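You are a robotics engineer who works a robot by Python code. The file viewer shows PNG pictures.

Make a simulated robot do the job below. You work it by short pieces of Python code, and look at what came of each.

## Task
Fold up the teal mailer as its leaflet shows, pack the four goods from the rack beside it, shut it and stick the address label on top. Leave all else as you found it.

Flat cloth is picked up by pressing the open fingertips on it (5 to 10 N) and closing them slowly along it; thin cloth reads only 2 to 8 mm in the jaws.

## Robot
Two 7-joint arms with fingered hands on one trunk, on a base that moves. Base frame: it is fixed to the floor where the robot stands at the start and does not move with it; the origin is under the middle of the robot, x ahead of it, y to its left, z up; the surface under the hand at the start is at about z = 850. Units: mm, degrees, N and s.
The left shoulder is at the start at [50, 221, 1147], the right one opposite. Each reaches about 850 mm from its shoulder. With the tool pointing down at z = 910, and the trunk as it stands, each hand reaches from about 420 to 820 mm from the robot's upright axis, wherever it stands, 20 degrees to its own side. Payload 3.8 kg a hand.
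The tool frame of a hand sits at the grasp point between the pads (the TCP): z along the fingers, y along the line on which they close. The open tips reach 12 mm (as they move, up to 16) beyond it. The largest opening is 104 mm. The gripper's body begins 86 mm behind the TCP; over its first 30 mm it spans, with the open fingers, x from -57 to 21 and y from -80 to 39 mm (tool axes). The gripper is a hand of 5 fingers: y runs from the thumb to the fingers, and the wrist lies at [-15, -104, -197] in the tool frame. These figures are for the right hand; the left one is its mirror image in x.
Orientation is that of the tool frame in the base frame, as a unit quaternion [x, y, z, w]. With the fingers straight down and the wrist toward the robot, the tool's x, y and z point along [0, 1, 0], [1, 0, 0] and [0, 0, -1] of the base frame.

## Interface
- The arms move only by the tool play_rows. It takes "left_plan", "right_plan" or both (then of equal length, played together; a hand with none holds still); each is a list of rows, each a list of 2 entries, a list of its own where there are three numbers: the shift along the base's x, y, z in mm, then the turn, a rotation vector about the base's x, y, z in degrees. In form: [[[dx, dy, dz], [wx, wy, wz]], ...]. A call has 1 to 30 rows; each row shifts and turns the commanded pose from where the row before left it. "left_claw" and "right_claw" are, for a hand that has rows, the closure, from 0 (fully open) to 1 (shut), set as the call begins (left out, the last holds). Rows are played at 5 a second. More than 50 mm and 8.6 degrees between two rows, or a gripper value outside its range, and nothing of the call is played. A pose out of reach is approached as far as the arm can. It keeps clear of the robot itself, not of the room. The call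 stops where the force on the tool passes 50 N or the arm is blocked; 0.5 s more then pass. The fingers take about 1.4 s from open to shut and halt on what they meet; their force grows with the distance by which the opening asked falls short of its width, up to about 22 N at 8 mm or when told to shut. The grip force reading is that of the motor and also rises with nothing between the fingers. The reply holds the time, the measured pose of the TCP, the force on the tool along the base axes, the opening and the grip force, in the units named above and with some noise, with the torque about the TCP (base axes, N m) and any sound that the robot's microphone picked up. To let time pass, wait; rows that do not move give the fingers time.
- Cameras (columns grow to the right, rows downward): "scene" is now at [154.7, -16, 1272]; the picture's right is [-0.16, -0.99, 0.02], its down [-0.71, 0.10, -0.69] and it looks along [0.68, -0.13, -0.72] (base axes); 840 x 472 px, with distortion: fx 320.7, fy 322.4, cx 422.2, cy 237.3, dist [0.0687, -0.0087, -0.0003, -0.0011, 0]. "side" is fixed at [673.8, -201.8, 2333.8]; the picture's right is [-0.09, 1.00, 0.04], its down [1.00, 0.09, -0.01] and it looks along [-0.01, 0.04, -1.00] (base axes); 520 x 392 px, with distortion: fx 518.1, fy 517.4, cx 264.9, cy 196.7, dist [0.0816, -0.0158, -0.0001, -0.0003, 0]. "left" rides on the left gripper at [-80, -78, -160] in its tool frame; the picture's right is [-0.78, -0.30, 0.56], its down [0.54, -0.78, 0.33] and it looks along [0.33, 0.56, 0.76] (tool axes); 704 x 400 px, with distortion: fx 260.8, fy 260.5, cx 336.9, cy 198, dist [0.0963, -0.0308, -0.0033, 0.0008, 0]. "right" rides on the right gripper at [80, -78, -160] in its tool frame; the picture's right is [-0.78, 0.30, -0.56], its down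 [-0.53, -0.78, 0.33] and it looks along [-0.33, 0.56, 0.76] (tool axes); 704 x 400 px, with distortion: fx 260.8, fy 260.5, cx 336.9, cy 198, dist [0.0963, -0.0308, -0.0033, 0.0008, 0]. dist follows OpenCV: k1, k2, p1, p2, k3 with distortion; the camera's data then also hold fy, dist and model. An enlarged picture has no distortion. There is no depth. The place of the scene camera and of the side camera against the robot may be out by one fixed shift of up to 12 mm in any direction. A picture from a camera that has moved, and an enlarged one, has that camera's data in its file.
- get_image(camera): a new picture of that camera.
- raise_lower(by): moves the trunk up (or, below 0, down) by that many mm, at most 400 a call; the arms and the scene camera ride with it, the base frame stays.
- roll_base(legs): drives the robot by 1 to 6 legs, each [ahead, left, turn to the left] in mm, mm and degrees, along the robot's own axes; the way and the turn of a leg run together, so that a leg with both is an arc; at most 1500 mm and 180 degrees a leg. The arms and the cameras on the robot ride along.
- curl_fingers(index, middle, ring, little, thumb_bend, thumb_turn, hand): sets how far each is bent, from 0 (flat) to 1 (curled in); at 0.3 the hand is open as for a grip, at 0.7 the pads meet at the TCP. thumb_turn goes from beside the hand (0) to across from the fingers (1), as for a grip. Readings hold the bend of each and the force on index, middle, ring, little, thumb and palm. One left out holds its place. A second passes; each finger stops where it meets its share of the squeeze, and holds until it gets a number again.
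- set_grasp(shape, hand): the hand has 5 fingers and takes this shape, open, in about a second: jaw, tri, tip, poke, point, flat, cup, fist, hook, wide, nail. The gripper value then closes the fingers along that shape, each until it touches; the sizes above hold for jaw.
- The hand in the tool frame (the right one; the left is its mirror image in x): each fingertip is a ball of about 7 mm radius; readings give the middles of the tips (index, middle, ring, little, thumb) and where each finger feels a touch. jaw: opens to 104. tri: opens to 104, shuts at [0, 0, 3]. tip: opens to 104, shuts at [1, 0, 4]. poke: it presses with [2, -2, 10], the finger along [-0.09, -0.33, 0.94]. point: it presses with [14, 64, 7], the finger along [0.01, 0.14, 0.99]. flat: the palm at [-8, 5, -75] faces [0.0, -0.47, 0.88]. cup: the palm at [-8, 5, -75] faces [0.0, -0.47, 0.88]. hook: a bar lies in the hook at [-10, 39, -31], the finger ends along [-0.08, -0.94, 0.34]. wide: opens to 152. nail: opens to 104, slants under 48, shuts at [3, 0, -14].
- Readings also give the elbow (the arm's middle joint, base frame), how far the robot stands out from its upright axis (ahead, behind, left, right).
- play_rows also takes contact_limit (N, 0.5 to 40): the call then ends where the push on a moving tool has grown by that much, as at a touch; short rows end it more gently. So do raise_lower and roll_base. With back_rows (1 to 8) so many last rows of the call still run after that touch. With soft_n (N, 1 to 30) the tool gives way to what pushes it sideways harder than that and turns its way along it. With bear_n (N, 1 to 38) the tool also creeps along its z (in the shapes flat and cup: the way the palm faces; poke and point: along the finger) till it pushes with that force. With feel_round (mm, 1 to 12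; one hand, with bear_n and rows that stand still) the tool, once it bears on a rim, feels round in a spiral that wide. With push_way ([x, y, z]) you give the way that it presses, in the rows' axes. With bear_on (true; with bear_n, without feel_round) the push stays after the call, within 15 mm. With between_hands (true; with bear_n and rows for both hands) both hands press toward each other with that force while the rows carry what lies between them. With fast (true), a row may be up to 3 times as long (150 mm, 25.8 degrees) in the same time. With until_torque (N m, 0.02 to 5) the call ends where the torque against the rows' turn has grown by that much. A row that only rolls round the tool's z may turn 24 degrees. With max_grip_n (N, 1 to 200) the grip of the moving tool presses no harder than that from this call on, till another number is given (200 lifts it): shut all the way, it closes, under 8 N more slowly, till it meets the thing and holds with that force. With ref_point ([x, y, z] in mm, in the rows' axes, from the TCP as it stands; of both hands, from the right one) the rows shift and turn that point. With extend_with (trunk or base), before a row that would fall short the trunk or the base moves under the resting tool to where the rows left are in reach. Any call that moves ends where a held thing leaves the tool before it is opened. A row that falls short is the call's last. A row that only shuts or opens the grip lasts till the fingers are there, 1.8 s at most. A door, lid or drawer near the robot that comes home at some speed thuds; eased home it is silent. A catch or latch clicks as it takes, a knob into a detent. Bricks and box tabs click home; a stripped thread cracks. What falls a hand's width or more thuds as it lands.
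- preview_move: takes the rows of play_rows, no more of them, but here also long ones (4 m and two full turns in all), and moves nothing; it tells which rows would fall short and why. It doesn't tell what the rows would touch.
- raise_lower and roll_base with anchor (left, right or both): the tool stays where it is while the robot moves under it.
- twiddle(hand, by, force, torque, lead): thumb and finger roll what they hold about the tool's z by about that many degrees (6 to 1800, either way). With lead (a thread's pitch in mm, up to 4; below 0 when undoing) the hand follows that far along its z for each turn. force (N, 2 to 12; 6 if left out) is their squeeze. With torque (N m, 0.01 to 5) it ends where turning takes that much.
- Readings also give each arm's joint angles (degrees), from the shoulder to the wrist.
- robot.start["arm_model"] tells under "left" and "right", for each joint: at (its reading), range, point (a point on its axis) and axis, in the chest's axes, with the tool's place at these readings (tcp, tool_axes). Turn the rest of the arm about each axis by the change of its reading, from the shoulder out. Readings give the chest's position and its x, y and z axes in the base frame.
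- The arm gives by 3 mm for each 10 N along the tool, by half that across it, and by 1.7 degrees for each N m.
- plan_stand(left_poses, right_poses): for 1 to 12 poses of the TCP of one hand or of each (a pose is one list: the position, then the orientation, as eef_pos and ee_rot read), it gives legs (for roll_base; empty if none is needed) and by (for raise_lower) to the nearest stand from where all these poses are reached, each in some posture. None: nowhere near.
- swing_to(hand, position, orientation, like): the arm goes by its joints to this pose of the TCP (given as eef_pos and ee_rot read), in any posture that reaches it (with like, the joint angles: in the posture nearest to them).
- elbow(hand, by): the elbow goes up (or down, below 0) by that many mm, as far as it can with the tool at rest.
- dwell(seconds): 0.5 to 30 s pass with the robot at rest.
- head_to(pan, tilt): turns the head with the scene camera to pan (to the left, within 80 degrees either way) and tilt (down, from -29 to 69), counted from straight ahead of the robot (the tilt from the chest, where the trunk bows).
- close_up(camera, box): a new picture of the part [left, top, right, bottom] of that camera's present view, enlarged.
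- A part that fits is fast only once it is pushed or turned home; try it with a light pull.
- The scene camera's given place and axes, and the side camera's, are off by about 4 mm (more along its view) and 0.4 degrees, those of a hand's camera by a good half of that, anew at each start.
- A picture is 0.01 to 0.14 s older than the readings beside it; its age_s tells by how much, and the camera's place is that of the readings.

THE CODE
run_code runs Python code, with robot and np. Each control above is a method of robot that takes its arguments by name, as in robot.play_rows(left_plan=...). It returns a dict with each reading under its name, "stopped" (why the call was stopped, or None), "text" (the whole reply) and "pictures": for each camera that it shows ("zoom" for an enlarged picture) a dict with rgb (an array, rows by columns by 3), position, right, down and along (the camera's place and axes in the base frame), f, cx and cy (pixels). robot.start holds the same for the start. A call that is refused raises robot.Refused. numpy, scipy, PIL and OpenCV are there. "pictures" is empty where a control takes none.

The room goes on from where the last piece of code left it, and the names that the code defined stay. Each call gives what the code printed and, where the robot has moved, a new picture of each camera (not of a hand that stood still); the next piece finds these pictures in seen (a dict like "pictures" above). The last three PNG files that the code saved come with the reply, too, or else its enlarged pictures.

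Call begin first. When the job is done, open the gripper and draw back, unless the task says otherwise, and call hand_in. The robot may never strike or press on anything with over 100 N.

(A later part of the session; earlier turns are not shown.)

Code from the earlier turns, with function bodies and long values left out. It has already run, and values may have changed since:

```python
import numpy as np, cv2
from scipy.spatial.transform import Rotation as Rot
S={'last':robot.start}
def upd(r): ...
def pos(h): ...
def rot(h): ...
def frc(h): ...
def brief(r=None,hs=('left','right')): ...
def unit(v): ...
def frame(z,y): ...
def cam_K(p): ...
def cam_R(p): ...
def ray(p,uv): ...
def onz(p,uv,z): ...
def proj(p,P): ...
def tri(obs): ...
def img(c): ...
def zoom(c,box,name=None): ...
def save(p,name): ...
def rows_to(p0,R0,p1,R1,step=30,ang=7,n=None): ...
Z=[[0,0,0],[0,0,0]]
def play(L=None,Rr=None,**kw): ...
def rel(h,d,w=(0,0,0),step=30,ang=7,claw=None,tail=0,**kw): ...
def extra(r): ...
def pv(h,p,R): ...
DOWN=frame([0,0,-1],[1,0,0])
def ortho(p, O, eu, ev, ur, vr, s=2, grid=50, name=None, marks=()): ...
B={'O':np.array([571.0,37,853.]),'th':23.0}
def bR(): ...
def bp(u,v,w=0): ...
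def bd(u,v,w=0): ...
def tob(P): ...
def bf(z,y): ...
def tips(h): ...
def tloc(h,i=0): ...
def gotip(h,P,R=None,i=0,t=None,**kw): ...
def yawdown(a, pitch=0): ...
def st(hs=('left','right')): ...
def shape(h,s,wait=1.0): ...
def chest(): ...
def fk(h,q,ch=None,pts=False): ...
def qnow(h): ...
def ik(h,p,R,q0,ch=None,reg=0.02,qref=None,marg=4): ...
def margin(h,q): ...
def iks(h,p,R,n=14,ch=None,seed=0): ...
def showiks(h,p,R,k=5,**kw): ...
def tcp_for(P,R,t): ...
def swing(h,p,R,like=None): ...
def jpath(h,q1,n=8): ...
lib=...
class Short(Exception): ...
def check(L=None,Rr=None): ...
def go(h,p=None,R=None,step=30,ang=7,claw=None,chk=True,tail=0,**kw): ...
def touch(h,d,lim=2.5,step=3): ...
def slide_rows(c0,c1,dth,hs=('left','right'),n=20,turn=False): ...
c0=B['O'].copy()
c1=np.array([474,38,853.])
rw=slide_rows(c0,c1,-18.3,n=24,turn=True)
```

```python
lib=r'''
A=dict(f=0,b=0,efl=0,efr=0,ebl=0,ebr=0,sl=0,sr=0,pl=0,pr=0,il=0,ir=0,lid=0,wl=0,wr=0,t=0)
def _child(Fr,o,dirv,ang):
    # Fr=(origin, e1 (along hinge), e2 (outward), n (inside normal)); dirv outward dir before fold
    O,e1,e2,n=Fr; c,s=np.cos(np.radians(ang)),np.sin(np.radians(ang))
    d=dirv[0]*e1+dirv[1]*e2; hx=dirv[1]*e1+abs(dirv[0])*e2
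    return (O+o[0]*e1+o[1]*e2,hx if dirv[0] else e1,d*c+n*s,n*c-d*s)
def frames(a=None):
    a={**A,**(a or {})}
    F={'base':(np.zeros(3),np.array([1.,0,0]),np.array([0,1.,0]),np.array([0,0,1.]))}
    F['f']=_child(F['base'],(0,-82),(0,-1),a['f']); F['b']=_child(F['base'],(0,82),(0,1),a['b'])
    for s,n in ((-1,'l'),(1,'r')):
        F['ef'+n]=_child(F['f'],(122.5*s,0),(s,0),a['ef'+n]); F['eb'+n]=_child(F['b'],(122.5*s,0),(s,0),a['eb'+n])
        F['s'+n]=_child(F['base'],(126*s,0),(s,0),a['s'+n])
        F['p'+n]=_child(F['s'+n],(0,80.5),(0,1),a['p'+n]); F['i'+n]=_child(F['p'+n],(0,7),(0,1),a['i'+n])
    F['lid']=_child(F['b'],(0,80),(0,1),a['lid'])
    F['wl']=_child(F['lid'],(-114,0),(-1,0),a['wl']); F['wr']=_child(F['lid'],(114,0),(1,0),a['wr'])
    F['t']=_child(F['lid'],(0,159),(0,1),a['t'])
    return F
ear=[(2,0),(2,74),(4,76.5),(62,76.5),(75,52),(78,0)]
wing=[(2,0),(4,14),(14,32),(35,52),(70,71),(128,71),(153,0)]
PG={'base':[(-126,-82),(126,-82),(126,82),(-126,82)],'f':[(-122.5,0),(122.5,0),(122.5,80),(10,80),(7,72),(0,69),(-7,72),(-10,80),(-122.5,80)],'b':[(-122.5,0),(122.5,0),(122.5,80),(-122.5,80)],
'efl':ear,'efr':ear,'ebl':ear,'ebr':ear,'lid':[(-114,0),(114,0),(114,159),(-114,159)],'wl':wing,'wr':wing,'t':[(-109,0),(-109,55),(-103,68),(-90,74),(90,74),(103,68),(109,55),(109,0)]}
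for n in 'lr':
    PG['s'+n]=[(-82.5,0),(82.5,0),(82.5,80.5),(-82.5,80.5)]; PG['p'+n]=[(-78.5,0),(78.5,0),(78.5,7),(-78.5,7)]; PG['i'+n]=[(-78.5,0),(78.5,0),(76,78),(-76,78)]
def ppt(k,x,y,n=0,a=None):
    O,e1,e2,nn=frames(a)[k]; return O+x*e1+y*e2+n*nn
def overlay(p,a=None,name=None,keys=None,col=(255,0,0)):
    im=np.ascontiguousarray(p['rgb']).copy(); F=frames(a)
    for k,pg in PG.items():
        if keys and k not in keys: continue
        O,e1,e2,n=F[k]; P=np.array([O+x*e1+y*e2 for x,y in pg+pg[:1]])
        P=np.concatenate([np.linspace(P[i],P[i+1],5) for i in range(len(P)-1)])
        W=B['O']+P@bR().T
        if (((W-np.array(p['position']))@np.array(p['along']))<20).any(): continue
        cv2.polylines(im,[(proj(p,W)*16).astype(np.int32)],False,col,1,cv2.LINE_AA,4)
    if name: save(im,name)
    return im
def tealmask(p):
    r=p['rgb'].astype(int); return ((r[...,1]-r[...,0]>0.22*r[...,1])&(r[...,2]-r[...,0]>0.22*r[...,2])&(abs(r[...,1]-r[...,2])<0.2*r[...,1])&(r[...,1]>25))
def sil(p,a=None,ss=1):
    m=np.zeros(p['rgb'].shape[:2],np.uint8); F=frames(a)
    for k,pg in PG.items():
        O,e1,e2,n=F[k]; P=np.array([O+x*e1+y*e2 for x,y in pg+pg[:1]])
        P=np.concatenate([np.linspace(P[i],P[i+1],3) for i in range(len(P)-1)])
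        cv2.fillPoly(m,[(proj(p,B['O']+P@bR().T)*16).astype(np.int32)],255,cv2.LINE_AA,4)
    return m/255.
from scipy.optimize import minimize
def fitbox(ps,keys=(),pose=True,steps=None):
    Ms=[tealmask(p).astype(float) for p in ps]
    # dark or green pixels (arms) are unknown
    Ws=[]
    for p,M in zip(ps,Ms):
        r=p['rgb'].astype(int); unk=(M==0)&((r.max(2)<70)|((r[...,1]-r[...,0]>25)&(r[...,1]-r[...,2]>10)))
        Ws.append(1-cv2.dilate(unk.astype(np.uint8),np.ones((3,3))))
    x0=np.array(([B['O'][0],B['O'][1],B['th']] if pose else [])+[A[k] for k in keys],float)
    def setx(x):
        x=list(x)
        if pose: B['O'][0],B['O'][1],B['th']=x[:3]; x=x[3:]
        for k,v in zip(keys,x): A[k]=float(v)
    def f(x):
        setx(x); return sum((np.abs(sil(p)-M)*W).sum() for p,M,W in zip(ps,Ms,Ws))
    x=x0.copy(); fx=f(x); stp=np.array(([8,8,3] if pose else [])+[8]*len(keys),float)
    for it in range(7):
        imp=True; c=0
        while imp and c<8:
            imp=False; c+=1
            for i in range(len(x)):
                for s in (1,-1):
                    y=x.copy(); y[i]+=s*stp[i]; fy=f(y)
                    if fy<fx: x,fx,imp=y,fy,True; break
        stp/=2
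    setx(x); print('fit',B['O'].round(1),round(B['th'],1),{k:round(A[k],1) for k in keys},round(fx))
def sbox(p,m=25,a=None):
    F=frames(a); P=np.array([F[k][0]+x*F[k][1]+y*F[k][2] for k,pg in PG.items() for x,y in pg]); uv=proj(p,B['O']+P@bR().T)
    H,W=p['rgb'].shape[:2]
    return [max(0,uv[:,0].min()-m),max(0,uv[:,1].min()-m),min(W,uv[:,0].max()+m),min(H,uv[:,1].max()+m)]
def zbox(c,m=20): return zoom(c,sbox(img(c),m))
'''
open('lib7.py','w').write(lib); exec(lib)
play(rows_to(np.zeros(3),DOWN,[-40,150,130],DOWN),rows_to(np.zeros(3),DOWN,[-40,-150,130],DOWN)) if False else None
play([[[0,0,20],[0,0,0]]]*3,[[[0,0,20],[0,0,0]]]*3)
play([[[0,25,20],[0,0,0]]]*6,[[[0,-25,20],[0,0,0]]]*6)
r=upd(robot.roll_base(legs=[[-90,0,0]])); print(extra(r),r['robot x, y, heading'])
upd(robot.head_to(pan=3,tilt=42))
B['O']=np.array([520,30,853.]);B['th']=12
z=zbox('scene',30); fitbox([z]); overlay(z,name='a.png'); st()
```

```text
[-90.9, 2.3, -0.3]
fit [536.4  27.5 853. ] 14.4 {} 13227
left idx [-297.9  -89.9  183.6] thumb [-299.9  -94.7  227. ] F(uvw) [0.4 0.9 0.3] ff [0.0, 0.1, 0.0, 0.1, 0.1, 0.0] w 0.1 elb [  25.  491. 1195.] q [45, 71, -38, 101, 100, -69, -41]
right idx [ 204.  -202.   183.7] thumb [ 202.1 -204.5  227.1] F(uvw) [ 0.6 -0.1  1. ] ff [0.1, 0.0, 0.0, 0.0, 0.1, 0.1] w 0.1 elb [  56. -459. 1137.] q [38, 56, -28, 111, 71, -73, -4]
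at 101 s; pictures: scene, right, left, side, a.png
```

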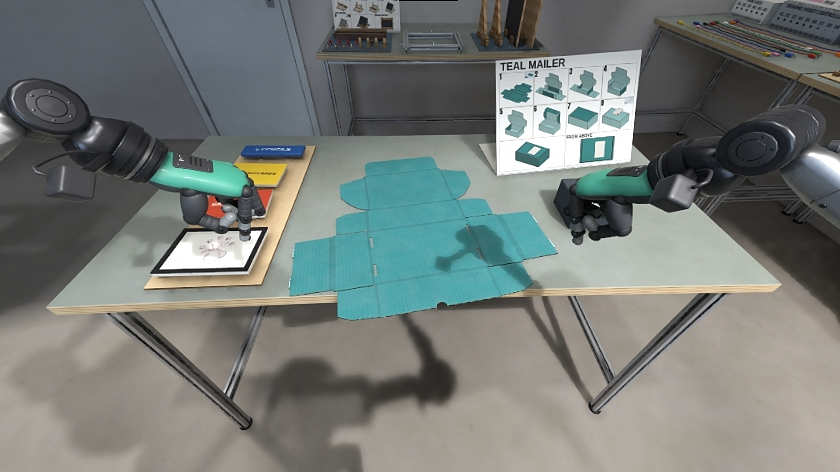

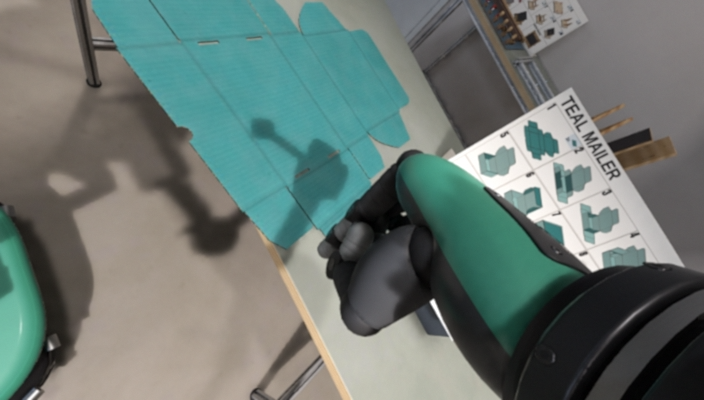

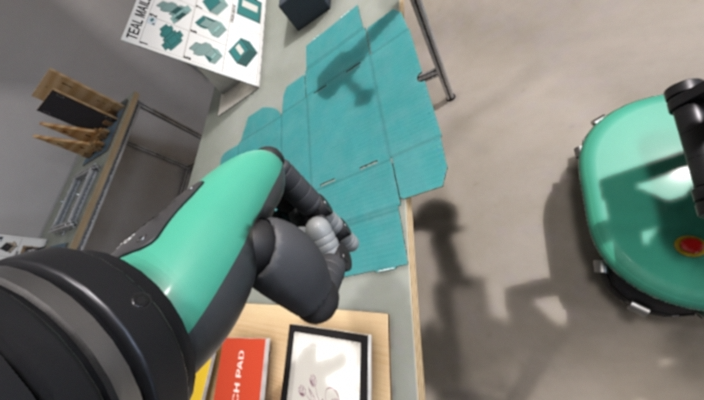

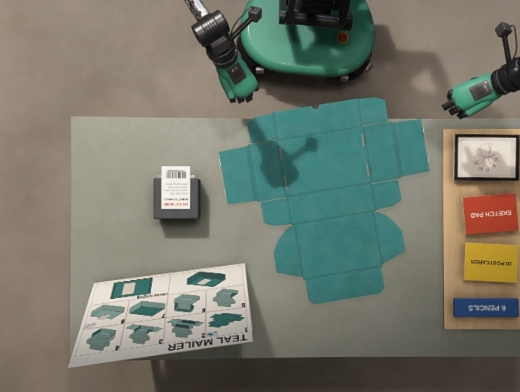

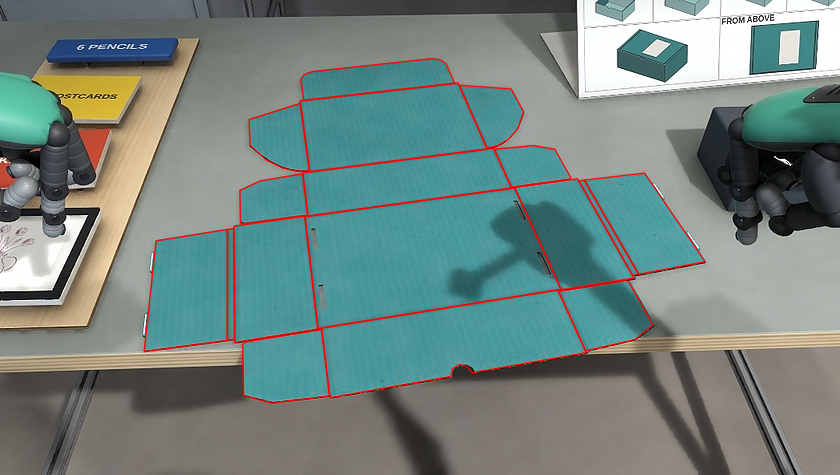

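```python
lib=r'''
POKE={'left':np.array([-2,0,3.3]),'right':np.array([2,0,3.3])}
def press(h,u,v,R,F=6,w0=30,t=None,wtop=0):
    t=POKE[h] if t is None else t
    gotip(h,bp(u,v,w0+wtop),R,t=t)
    gotip(h,bp(u,v,14+wtop),R,t=t,step=10)
    r=rel(h,[0,0,-14],step=2,contact_limit=2.5)
    if not r['stopped']: print('NO TOUCH'); return
    return setF(h,F)
def meanF(h):
    r=S['last']; return np.array(r.get(h+'_mean force',r[h+'_wrist_force']),float)
def setF(h,F,k=1.4):
    for i in range(4):
        f=meanF(h)[2]
        if i and abs(f-F)<max(1.2,.15*F): break
        r=rel(h,[0,0,float(np.clip((f-F)/k,-4,4))],tail=3)
    return r
def extra(r):
    keys=[k for k in robot.start.keys()]
    return ' / '.join(l[:150] for l in r['text'].split('\n') if not any(l.startswith(k+':') for k in keys) and not l.startswith('at ') and 'joints allow' not in l and not l.startswith('stopped in row'))
def play(L=None,Rr=None,**kw):
    n=max(len(L or []),len(Rr or []))
    r=None
    for i in range(0,n,30):
        a=dict(kw)
        if L: a['left_plan']=(L+[Z]*(n-len(L)))[i:i+30]
        if Rr: a['right_plan']=(Rr+[Z]*(n-len(Rr)))[i:i+30]
        r=upd(robot.play_rows(**a))
        for l in r['text'].split('\n'):
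            if any(w in l for w in ('sound','heard','click','thud','crack','out of reach')): print('  !!',l[:200])
        if r['stopped']: print('stopped:',r['stopped'][:95]); break
    return r
'''
open('lib8.py','w').write(lib); exec(lib)
gotip('left',bp(-185,20,90),yawdown(-55,25),t=POKE['left'])
gotip('right',bp(185,20,90),yawdown(40,25),t=POKE['right'])
press('left',-185,20,yawdown(-55,25),5); press('right',185,20,yawdown(40,25),5); st()
```

```text
stopped: stopped in row 7 (left hand): the force on the tool changed by as much as was asked; the comman
Traceback (most recent call last):
  File "code19", line 38, in <module>
    press('left',-185,20,yawdown(-55,25),5); press('right',185,20,yawdown(40,25),5); st()
                                             ~~~~~^^^^^^^^^^^^^^^^^^^^^^^^^^^^^^^^^
Short: right hand would fall short: row 2 (row 2: the arm is stretched; short by 20.0 mm and 0.0 degrees; the last pose is in reach with the trunk moved by -100.0 mm; with extend_with the robot looks for a place from which the rows are in reach)
at 110 s; pictures: scene, right, left, side
```

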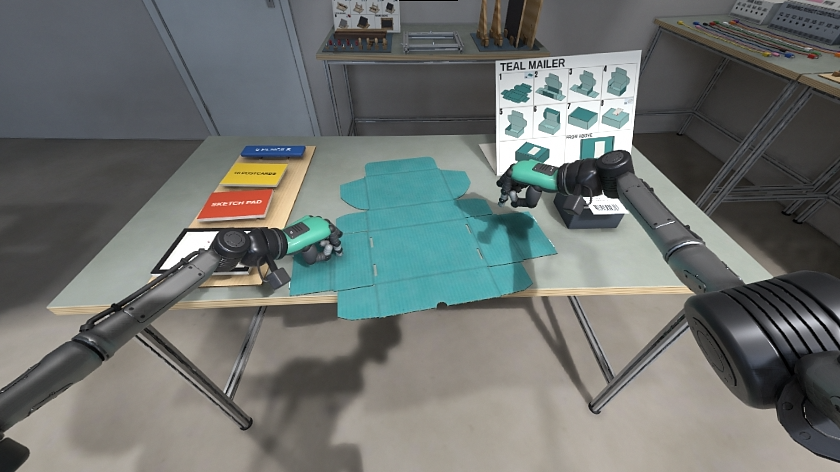

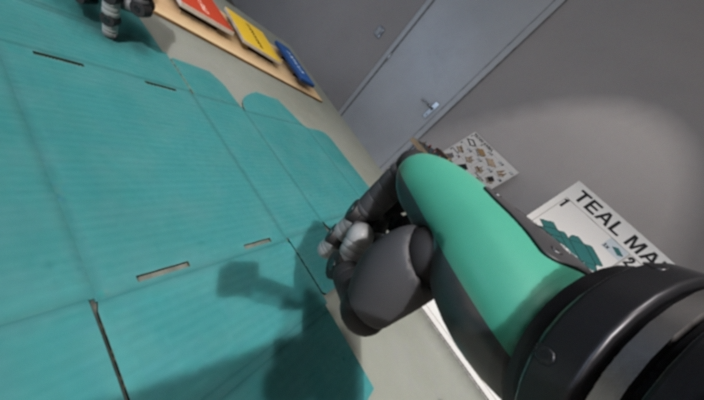

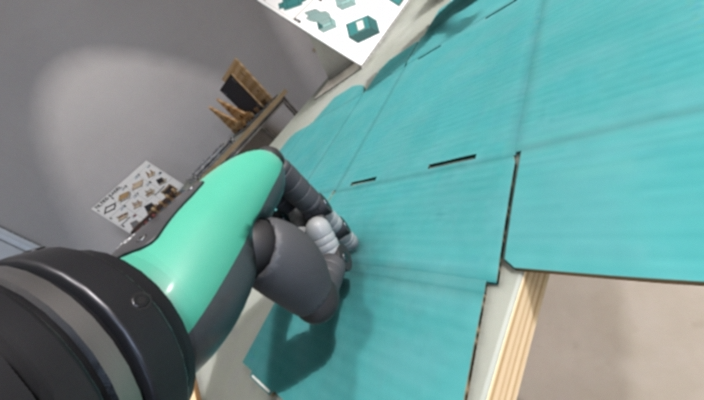

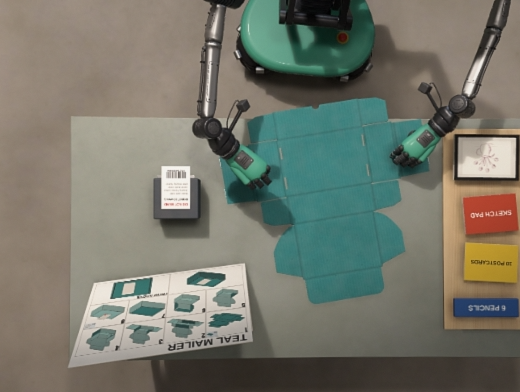

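```python
st(['left'])
rel('left',[0,0,130]); rel('right',[-40,0,50])
upd(robot.raise_lower(by=-70))
press('left',-185,20,yawdown(-55,25),5); press('right',185,0,yawdown(30,25),5); st()
```

```text
left idx [-183.6   21.7    6. ] thumb [-199.5    6.    43.3] F(uvw) [ 0.5 -1.2  4.7] ff [4.3, 0.0, 0.1, 0.1, 0.0, 0.0] w 0.1 elb [  69.  396. 1071.] q [32, 40, -37, 71, 100, -31, -60]
  >> left_mean force: [-1.94, 0.12, 3.95] / left_touch: [[-3.9, 2.0, 9.5], -, -, -, -] / right_mean force: [-0.26, -0.06, 0.31]
stopped: stopped in row 7 (left hand): the force on the tool changed by as much as was asked; the comman
stopped: stopped in row 7 (right hand): the force on the tool changed by as much as was asked; the comma
left idx [-185.7   17.1    6. ] thumb [-200.4    3.7   43.6] F(uvw) [0.9 0.1 2.8] ff [2.4, 0.0, 0.0, 0.0, 0.0, 0.1] w 0.1 elb [ 60. 408. 993.] q [28, 42, -23, 87, 82, -40, -41]
right idx [182.4   3.8   6.7] thumb [192.1 -22.6  43.5] F(uvw) [ 0.1 -1.1  3.1] ff [2.6, 0.1, 0.0, 0.1, 0.0, 0.1] w 0.1 elb [ 134. -311.  981.] q [42, 19, -16, 65, 70, -51, -53]
  >> left_mean force: [0.62, 0.15, 1.9] / left_touch: [[-4.3, 2.0, 11.1], -, -, -, -] / right_mean force: [-1.33, -0.93, 3.85] / right_touch: [[3.2, 6.7, 12.5], -, -, -, -]
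at 124 s; pictures: scene, right, side
```

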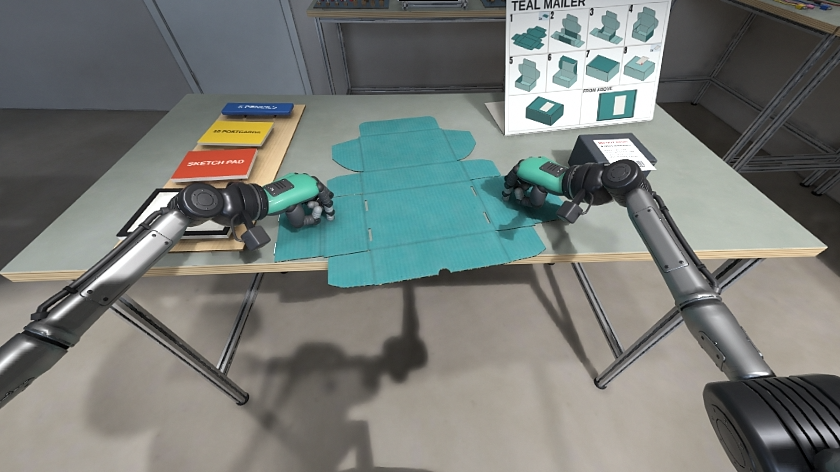

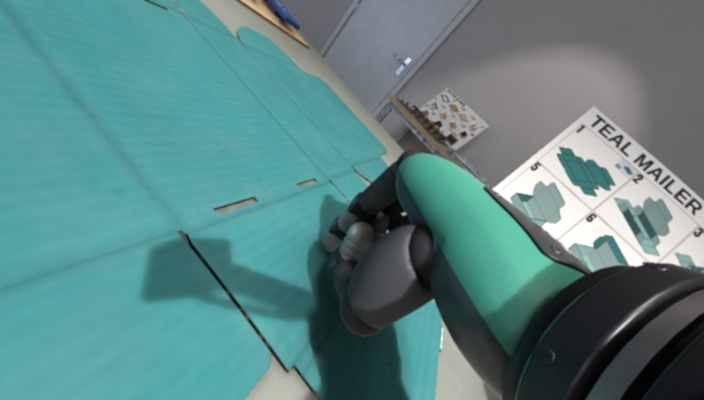

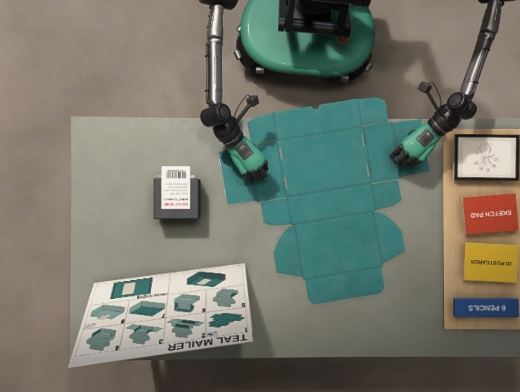

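```python
setF('left',7);setF('right',7)
c0=B['O'].copy(); c1=np.array([474,38,853.])
rw=slide_rows(c0,c1,4.7-B['th'],n=20,turn=True)
check(rw['left'],rw['right'])
play(rw['left'][:10],rw['right'][:10]); st()
play(rw['left'][10:],rw['right'][10:]); st()
B['O']=c1.copy();B['th']=4.7
z=zbox('scene',30); fitbox([z]); overlay(z,name='a.png');
```

```text
left idx [-197.1    4.     7.4] thumb [-212.3   -7.4   44.7] F(uvw) [1.1 0.7 4.9] ff [5.0, 0.0, 0.0, 0.1, 0.0, 0.0] w 0.1 elb [ 54. 414. 995.] q [26, 43, -21, 87, 89, -44, -49]
right idx [173.1 -48.3   6.3] thumb [177.  -65.1  44.8] F(uvw) [-1.   0.8  7.7] ff [7.4, 0.0, 0.0, 0.0, 0.1, 0.0] w 0.1 elb [  84. -329.  953.] q [30, 23, -15, 84, 61, -48, -38]
  >> left_touch: [[-4.5, -0.9, 9.4], -, -, -, -] / right_touch: [[6.1, -3.2, 9.0], -, -, -, -]
left idx [-209.8  -10.5    6.4] thumb [-222.   -18.7   44.3] F(uvw) [2.  1.7 7.1] ff [7.1, 0.1, 0.0, 0.0, 0.0, 0.1] w 0.1 elb [ 51. 414. 996.] q [25, 44, -19, 86, 95, -49, -56]
right idx [157.7 -95.7   4.8] thumb [ 161.3 -110.3   43.4] F(uvw) [-0.8  2.8  6.8] ff [9.6, 0.0, 0.0, 0.0, 0.1, 0.1] w 0.1 elb [  34. -336.  934.] q [18, 25, -13, 99, 50, -46, -26]
  >> left_touch: [[-6.4, -4.0, 8.4], -, -, -, -] / right_touch: [[4.0, -7.4, 6.2], -, -, -, -]
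fit [523.2  29.9 853. ] 13.8 {} 12509
at 133 s; pictures: scene, right, left, side, a.png
```

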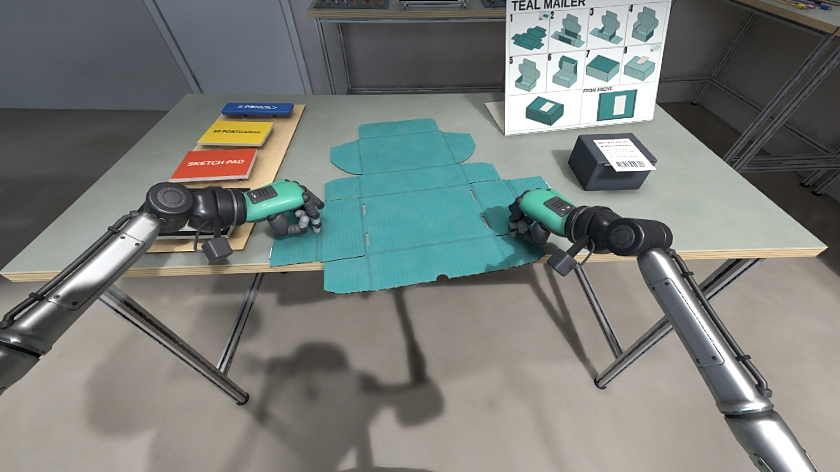

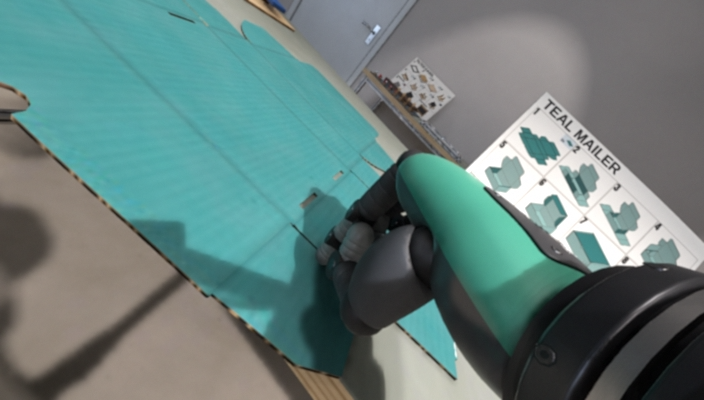

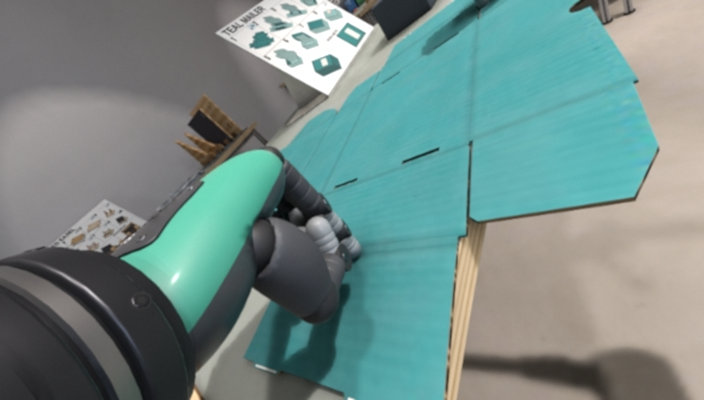

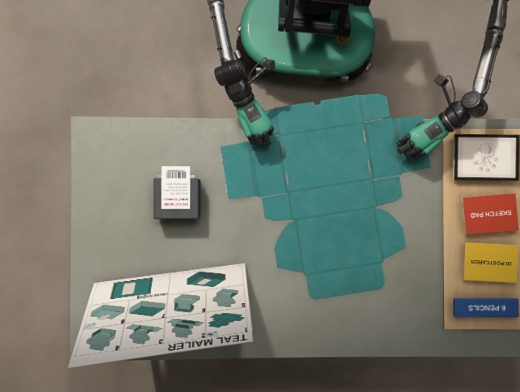

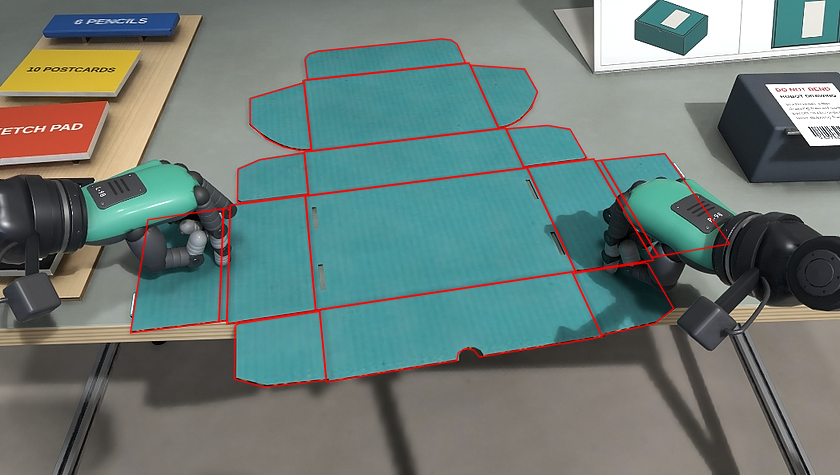

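```python
play([[[0,0,20],[0,0,0]]]*4,[[[0,0,20],[0,0,0]]]*4)
gotip('right',bp(140,-160,130),yawdown(5,10),t=POKE['right'])
gotip('left',bp(-70,35,80),yawdown(-70,10),t=POKE['left'])
press('left',-70,35,yawdown(-70,10),8)
shape('right','nail',0); play(None,[Z]*8,right_claw=0.6)
r=upd(robot.curl_fingers(hand='right',index=0,middle=0,ring=0,little=0)); upd(robot.dwell(seconds=2.5))
print(S['last']['right_fingertips'],S['last']['right_bend']); st()
z=zbox('scene',30); fitbox([z]); overlay(z,name='a.png');
```

```text
stopped: stopped in row 6 (left hand): the force on the tool changed by as much as was asked; the comman
[[11.7, 96.4, -23.4], [-10.9, 75.3, -6.8], [-29.9, 67.8, -12.1], [-46.7, 53.1, -27.0], [0.3, -28.0, -13.9]] [0.0, 0.21, 0.26, 0.36, 0.43, 1.0]
left idx [-70.6  36.7   7.3] thumb [-80.3  28.8  49.5] F(uvw) [-0.8 -0.8  6.6] ff [7.5, 0.1, 0.0, 0.0, 0.0, 0.1] w 0.1 elb [ 163.  331. 1022.] q [52, 26, -39, 67, 73, -58, -42]
right idx [123.7 -73.4 172.1] thumb [ 144.5 -192.8  140.2] F(uvw) [ 0.2  0.1 -0.3] ff [0.1, 0.0, 0.1, 0.0, 0.0, 0.1] w 109.9 elb [  66. -342.  949.] q [25, 26, -14, 128, 28, -88, 14]
  >> left_mean force: [-0.61, 0.23, 7.52] / left_touch: [[-5.4, 4.7, 11.1], -, -, -, -] / right_mean force: [0.01, -0.12, -0.18]
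fit [521.6  29.1 853. ] 13.4 {} 13463
at 150 s; pictures: scene, right, left, side, a.png
```

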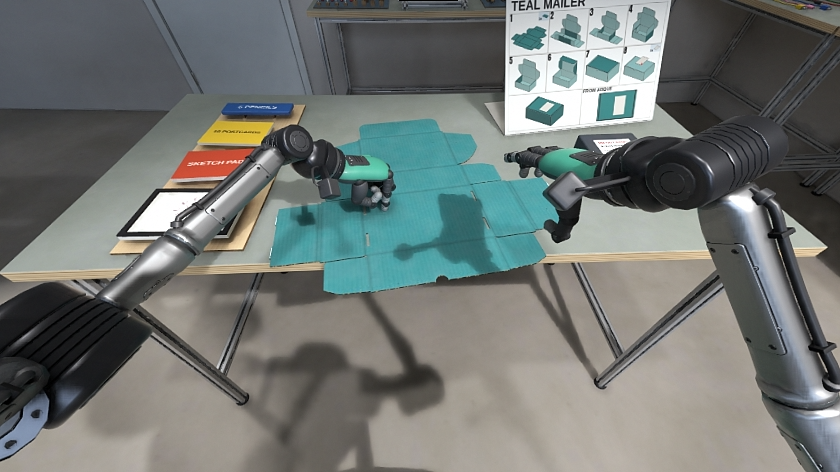

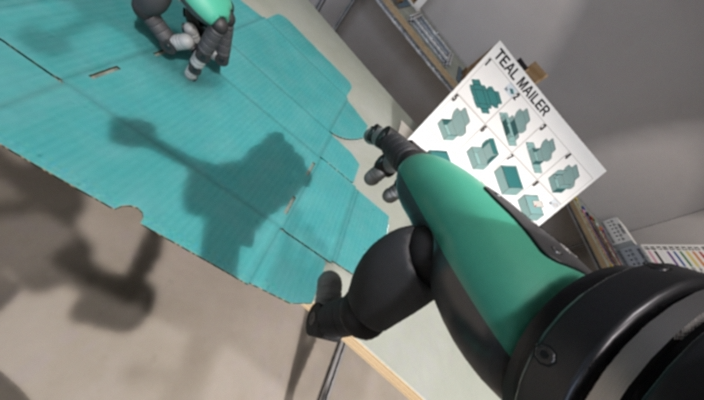

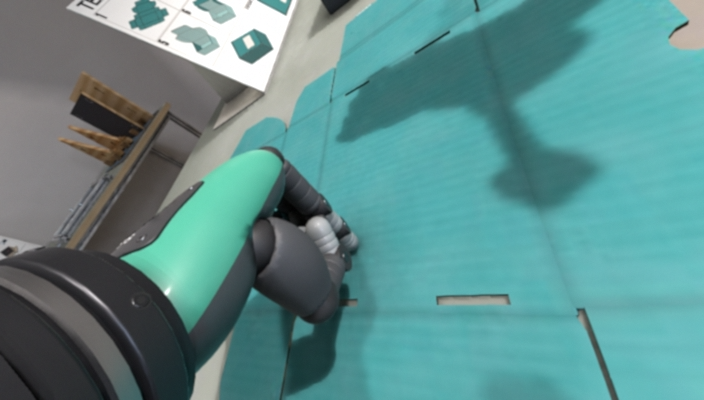

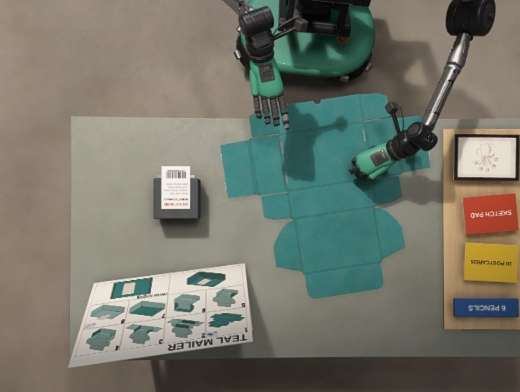

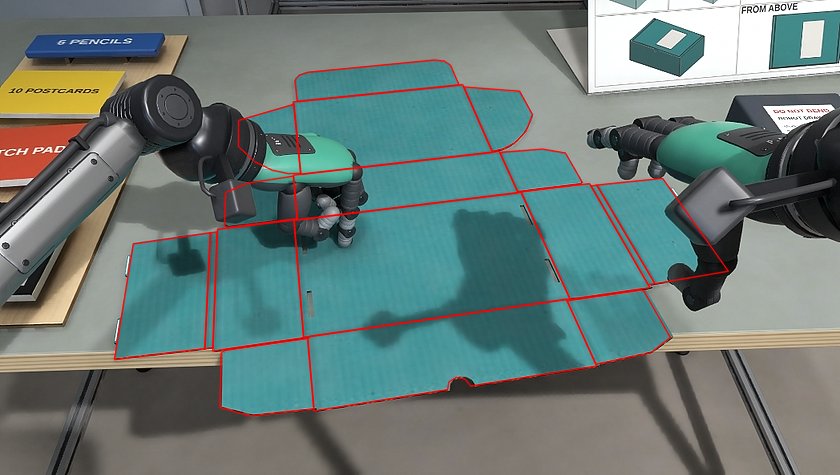

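```python
lib=r'''
def rows_thru(h,Ps,Rs=None,t=None,i=0,p0=None,R0=None):
    # rows that carry the tool point t through base points Ps
    t=tloc(h,i) if t is None else np.array(t,float)
    p=pos(h) if p0 is None else p0; R=rot(h) if R0 is None else R0; rows=[]
    for k,P in enumerate(Ps):
        R1=R if Rs is None else (Rs if isinstance(Rs,Rot) and Rs.single else Rs[k])
        p1=np.array(P,float)-R1.apply(t)
        rows+=rows_to(p,R,p1,R1,40,8); p,R=p1,R1
    return rows
def path(h,Ps,Rs=None,t=None,i=0,tail=0,chk=True,**kw):
    rows=rows_thru(h,Ps,Rs,t,i)+[Z]*tail
    a=(rows,None) if h=='left' else (None,rows)
    if chk: check(*a)
    return play(*a,**kw)
def W(b): return bp(*b)
'''
open('lib9.py','w').write(lib); exec(lib)
upd(robot.dwell(seconds=2)); print(S['last']['right_fingertips'])
TH=tloc('right',4); Rh=yawdown(5,25)
gotip('right',bp(45,-195,60),Rh,t=TH)
gotip('right',bp(45,-190,-17),Rh,t=TH,step=15)
gotip('right',bp(45,-150,-17),Rh,t=TH,step=8); st()
save(img('right'),'a.png')
for a0 in (0,15,30):
    path('right',[W(ppt('f',45,68,-10,{'f':a})) for a in np.arange(a0,a0+15.1,3)],Rh,t=TH,tail=2); st()
```

```text
[[11.7, 96.4, -23.4], [-10.4, 101.9, -14.8], [-32.1, 90.6, -18.7], [-51.9, 72.1, -32.7], [0.3, -28.0, -13.9]]
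left idx [-69.8  36.1   5.5] thumb [-81.7  28.6  47.9] F(uvw) [-2.5 -1.6  7.4] ff [7.5, 0.1, 0.0, 0.1, 0.0, 0.0] w 0.1 elb [ 165.  331. 1018.] q [52, 26, -39, 67, 73, -59, -42]
right idx [ 25.1 -40.6  43.7] thumb [  45.6 -148.1  -17.3] F(uvw) [-0.1  0.4  0.6] ff [0.0, 0.1, 0.0, 0.1, 0.1, 0.0] w 110.0 elb [ -13. -294.  908.] q [8, 17, -31, 113, -5, -47, 24]
  >> left_touch: [[-4.2, 6.2, 10.8], -, -, -, -]
left idx [-69.3  37.8   7.6] thumb [-81.3  30.4  50. ] F(uvw) [-2.7 -0.8  8.5] ff [9.0, 0.1, 0.0, 0.0, 0.0, 0.0] w 0.1 elb [ 164.  333. 1019.] q [52, 26, -39, 68, 73, -59, -42]
right idx [ 25.  -43.8  67.2] thumb [  45.8 -151.8    5.5] F(uvw) [-0.1 -0.4 -2.4] ff [0.1, 0.1, 0.0, 0.1, 2.2, 0.1] w 110.8 elb [  -7. -294.  909.] q [9, 18, -31, 116, -3, -51, 23]
  >> left_mean force: [-1.67, 2.3, 8.92] / left_touch: [[-3.1, 7.2, 10.7], -, -, -, -] / right_mean force: [0.67, -0.1, -2.33] / right_touch: [-, -, -, -, [1.0, -24.3, -19.8]]
left idx [-68.   38.9  10. ] thumb [-80.2  31.2  52.4] F(uvw) [-3.7 -0.7 11.7] ff [12.3, 0.1, 0.0, 0.0, 0.1, 0.0] w 0.1 elb [ 164.  333. 1019.] q [53, 26, -39, 68, 73, -59, -42]
right idx [ 22.5 -39.2  89. ] thumb [  42.1 -149.5   26.6] F(uvw) [ 0.9 -1.3 -2.6] ff [0.0, 0.1, 0.0, 0.0, 3.4, 0.0] w 112.3 elb [   5. -291.  912.] q [11, 17, -30, 118, -2, -54, 22]
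  >> left_mean force: [-1.28, 2.14, 13.0] / left_touch: [[-4.0, 6.6, 11.3], -, -, -, -] / right_mean force: [-0.59, -1.1, -3.55] / right_touch: [-, -, -, -, [0.3, -26.0, -19.1]]
left idx [-69.4  38.5  11.1] thumb [-81.6  30.7  53.4] F(uvw) [-2.5  1.1 13.3] ff [13.6, 0.0, 0.1, 0.1, 0.0, 0.1] w 0.1 elb [ 164.  333. 1019.] q [53, 26, -39, 68, 73, -58, -42]
right idx [ 25.1 -29.8 100.5] thumb [  44.7 -140.2   38.4] F(uvw) [ 1.1 -2.5 -3.1] ff [0.0, 0.1, 0.0, 0.0, 4.4, 0.0] w 112.5 elb [  13. -291.  911.] q [14, 16, -30, 117, 0, -56, 21]
  >> left_mean force: [0.8, 2.4, 13.57] / left_touch: [[-3.2, 7.5, 10.7], -, -, -, -] / right_mean force: [-2.99, -1.77, -2.98] / right_touch: [-, -, -, -, [1.1, -26.0, -17.9]]
at 163 s; pictures: scene, right, left, side, a.png
```

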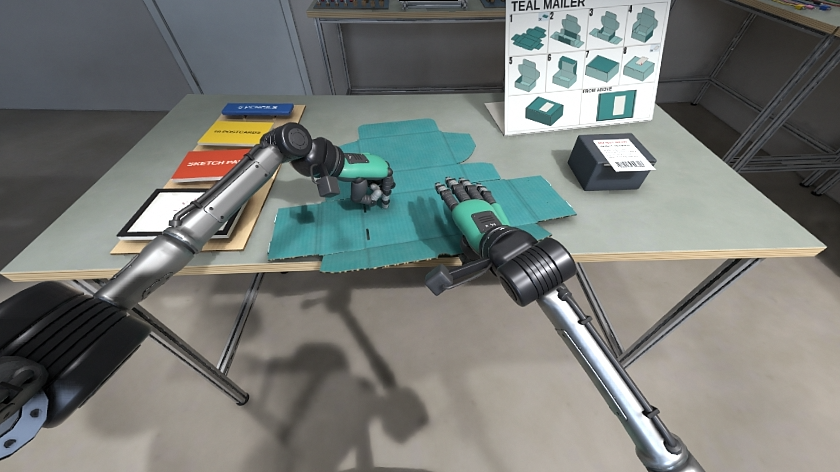

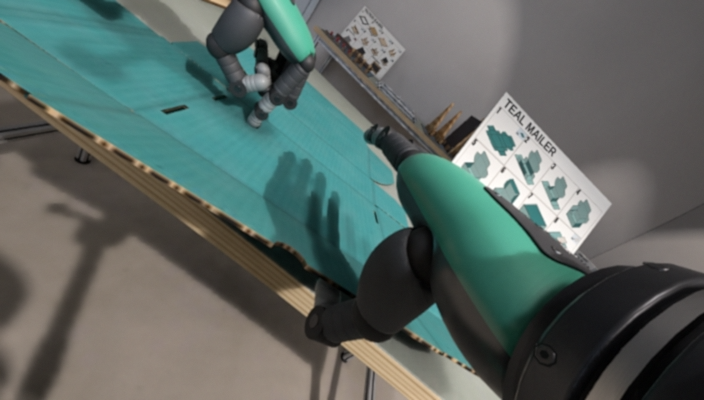

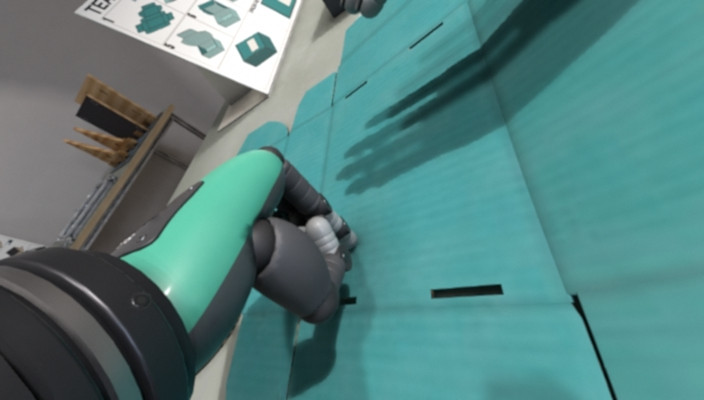

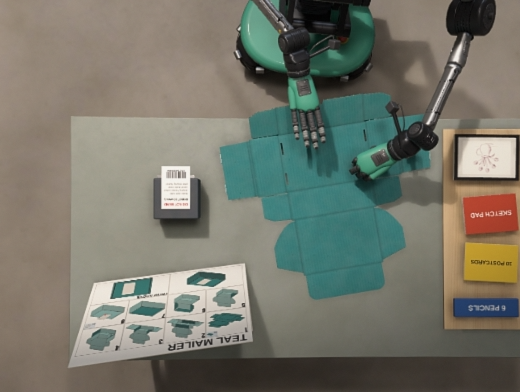

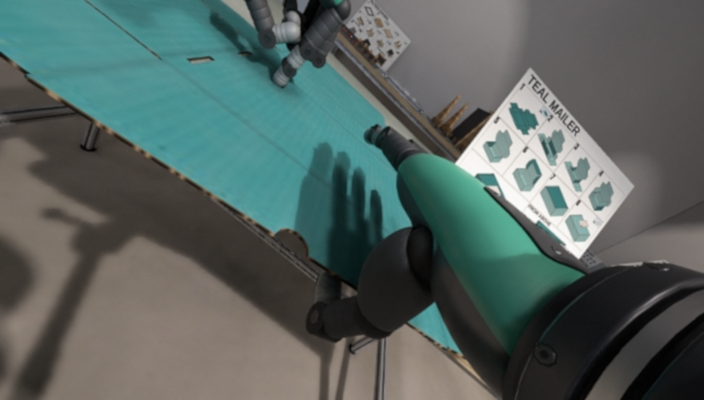

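```python
z=zbox('scene',10); save(z,'b.png')
path('right',[W(ppt('f',45,68,-10,{'f':a})) for a in np.arange(42,-6,-6)],Rh,t=TH,tail=2); st()
z=zbox('scene',30); fitbox([z],['f']); overlay(z,name='a.png');
```

```text
left idx [-68.3  39.2   5.8] thumb [-80.2  30.8  48.2] F(uvw) [-0.6 -0.5  7.1] ff [6.8, 0.0, 0.1, 0.1, 0.0, 0.1] w 0.1 elb [ 163.  332. 1022.] q [52, 26, -39, 67, 73, -58, -42]
right idx [ 24.  -41.2  51.7] thumb [  44.5 -151.5   -8.8] F(uvw) [-0.4 -0.4  0.5] ff [0.0, 0.0, 0.0, 0.0, 0.0, 0.0] w 110.2 elb [  -7. -293.  909.] q [9, 17, -31, 114, -3, -49, 22]
  >> left_mean force: [0.36, 0.59, 6.78] / left_touch: [[-3.7, 8.1, 11.2], -, -, -, -] / right_mean force: [0.04, 0.09, -0.12]
fit [524.2  28.1 853. ] 14.1 {'f': 5.5} 11758
at 165 s; pictures: scene, right, left, side, b.png, a.png
```

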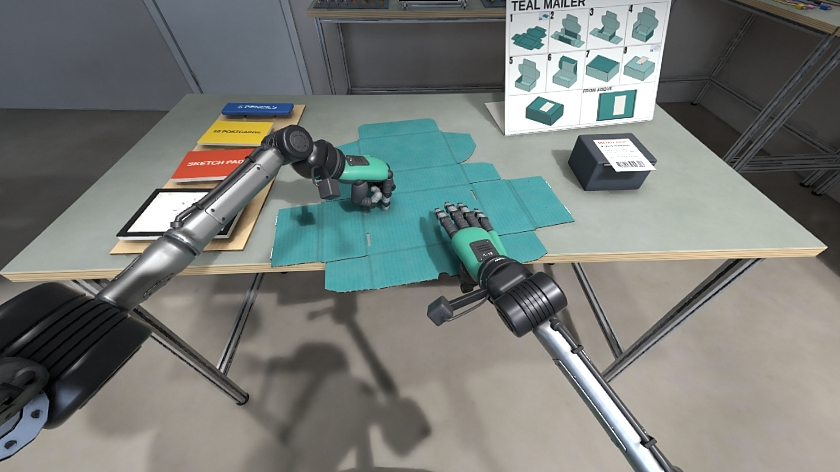

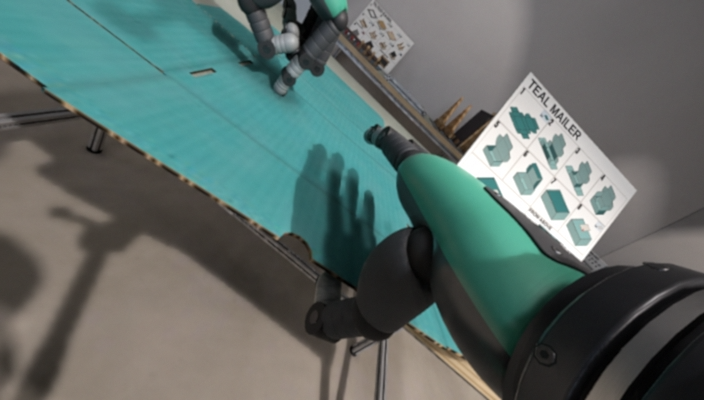

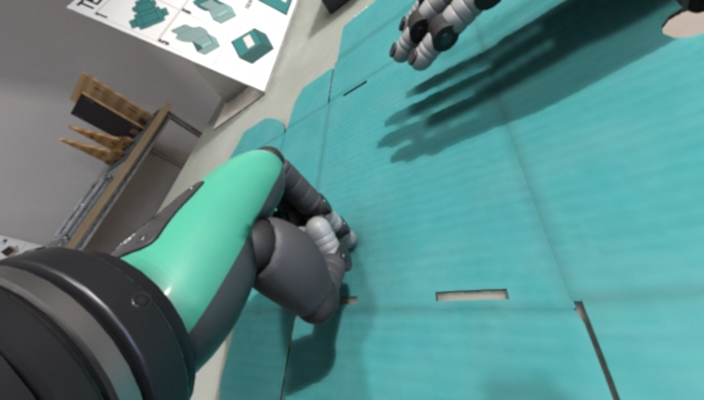

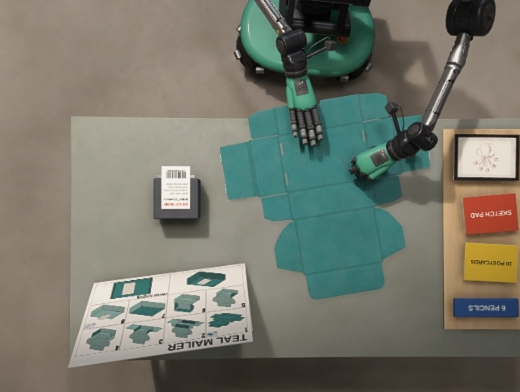

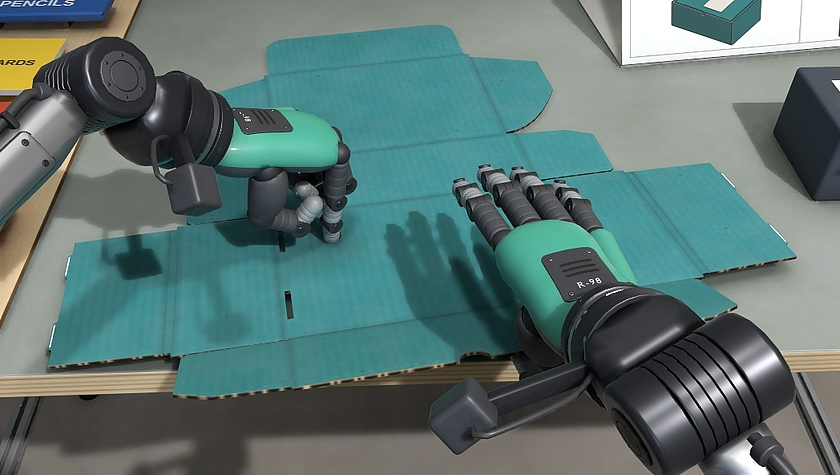

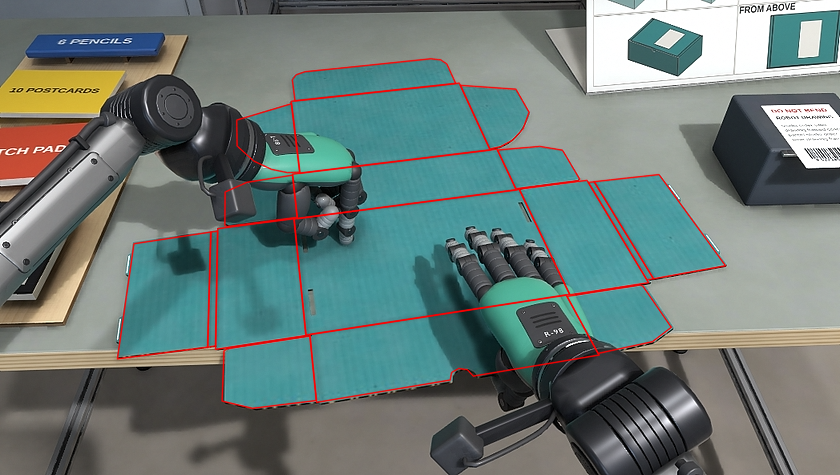

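```python
gotip('right',bp(65,-150,-15),yawdown(-5,25),t=TH,step=8)
rel('left',[0,0,30])
press('left',-35,-38,yawdown(-75,5),14)
Rh=yawdown(-5,25)
def fline(h,i=4):
    T=tob(tips(h)[i]); return T.round(0),S['last'][h+'_finger forces'][i],(meanF(h)@bR()).round(1)
for a0 in range(0,90,15):
    r=path('right',[W(ppt('f',65,68,-10,{'f':a})) for a in np.arange(a0+3,a0+15.1,3)],Rh,t=TH,tail=3)
    print(a0+15,fline('right'),fline('left',0))
    if r['stopped']: break
z=zbox('scene',30); overlay(z,{'f':90},name='a.png');
```

```text
stopped: stopped in row 6 (left hand): the force on the tool changed by as much as was asked; the comman
15 (array([  65., -152.,    8.]), 2.0, array([-0.5,  0. , -2.2])) (array([-40., -43.,   8.]), 7.9, array([2.8, 1. , 7.8]))
30 (array([  63., -150.,   25.]), 4.1, array([-0.4, -0.7, -4. ])) (array([-41., -44.,   7.]), 8.3, array([1. , 0.9, 8.6]))
45 (array([  64., -139.,   39.]), 4.2, array([ 0.1, -0.8, -4.8])) (array([-40., -43.,   9.]), 8.8, array([-0.2, -0.2,  9.2]))
60 (array([  66., -128.,   51.]), 4.0, array([ 0.3, -1.6, -4.1])) (array([-39., -42.,   8.]), 9.1, array([1. , 1.6, 9. ]))
75 (array([  62., -111.,   61.]), 3.7, array([ 1.7, -3.2, -2.5])) (array([-39., -42.,   7.]), 8.8, array([0.6, 2.4, 8.5]))
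90 (array([ 65., -96.,  66.]), 2.9, array([ 0.4, -3.1, -2. ])) (array([-39., -40.,   9.]), 9.5, array([-0.2,  2.1,  9.1]))
at 185 s; pictures: scene, right, left, side, a.png
```

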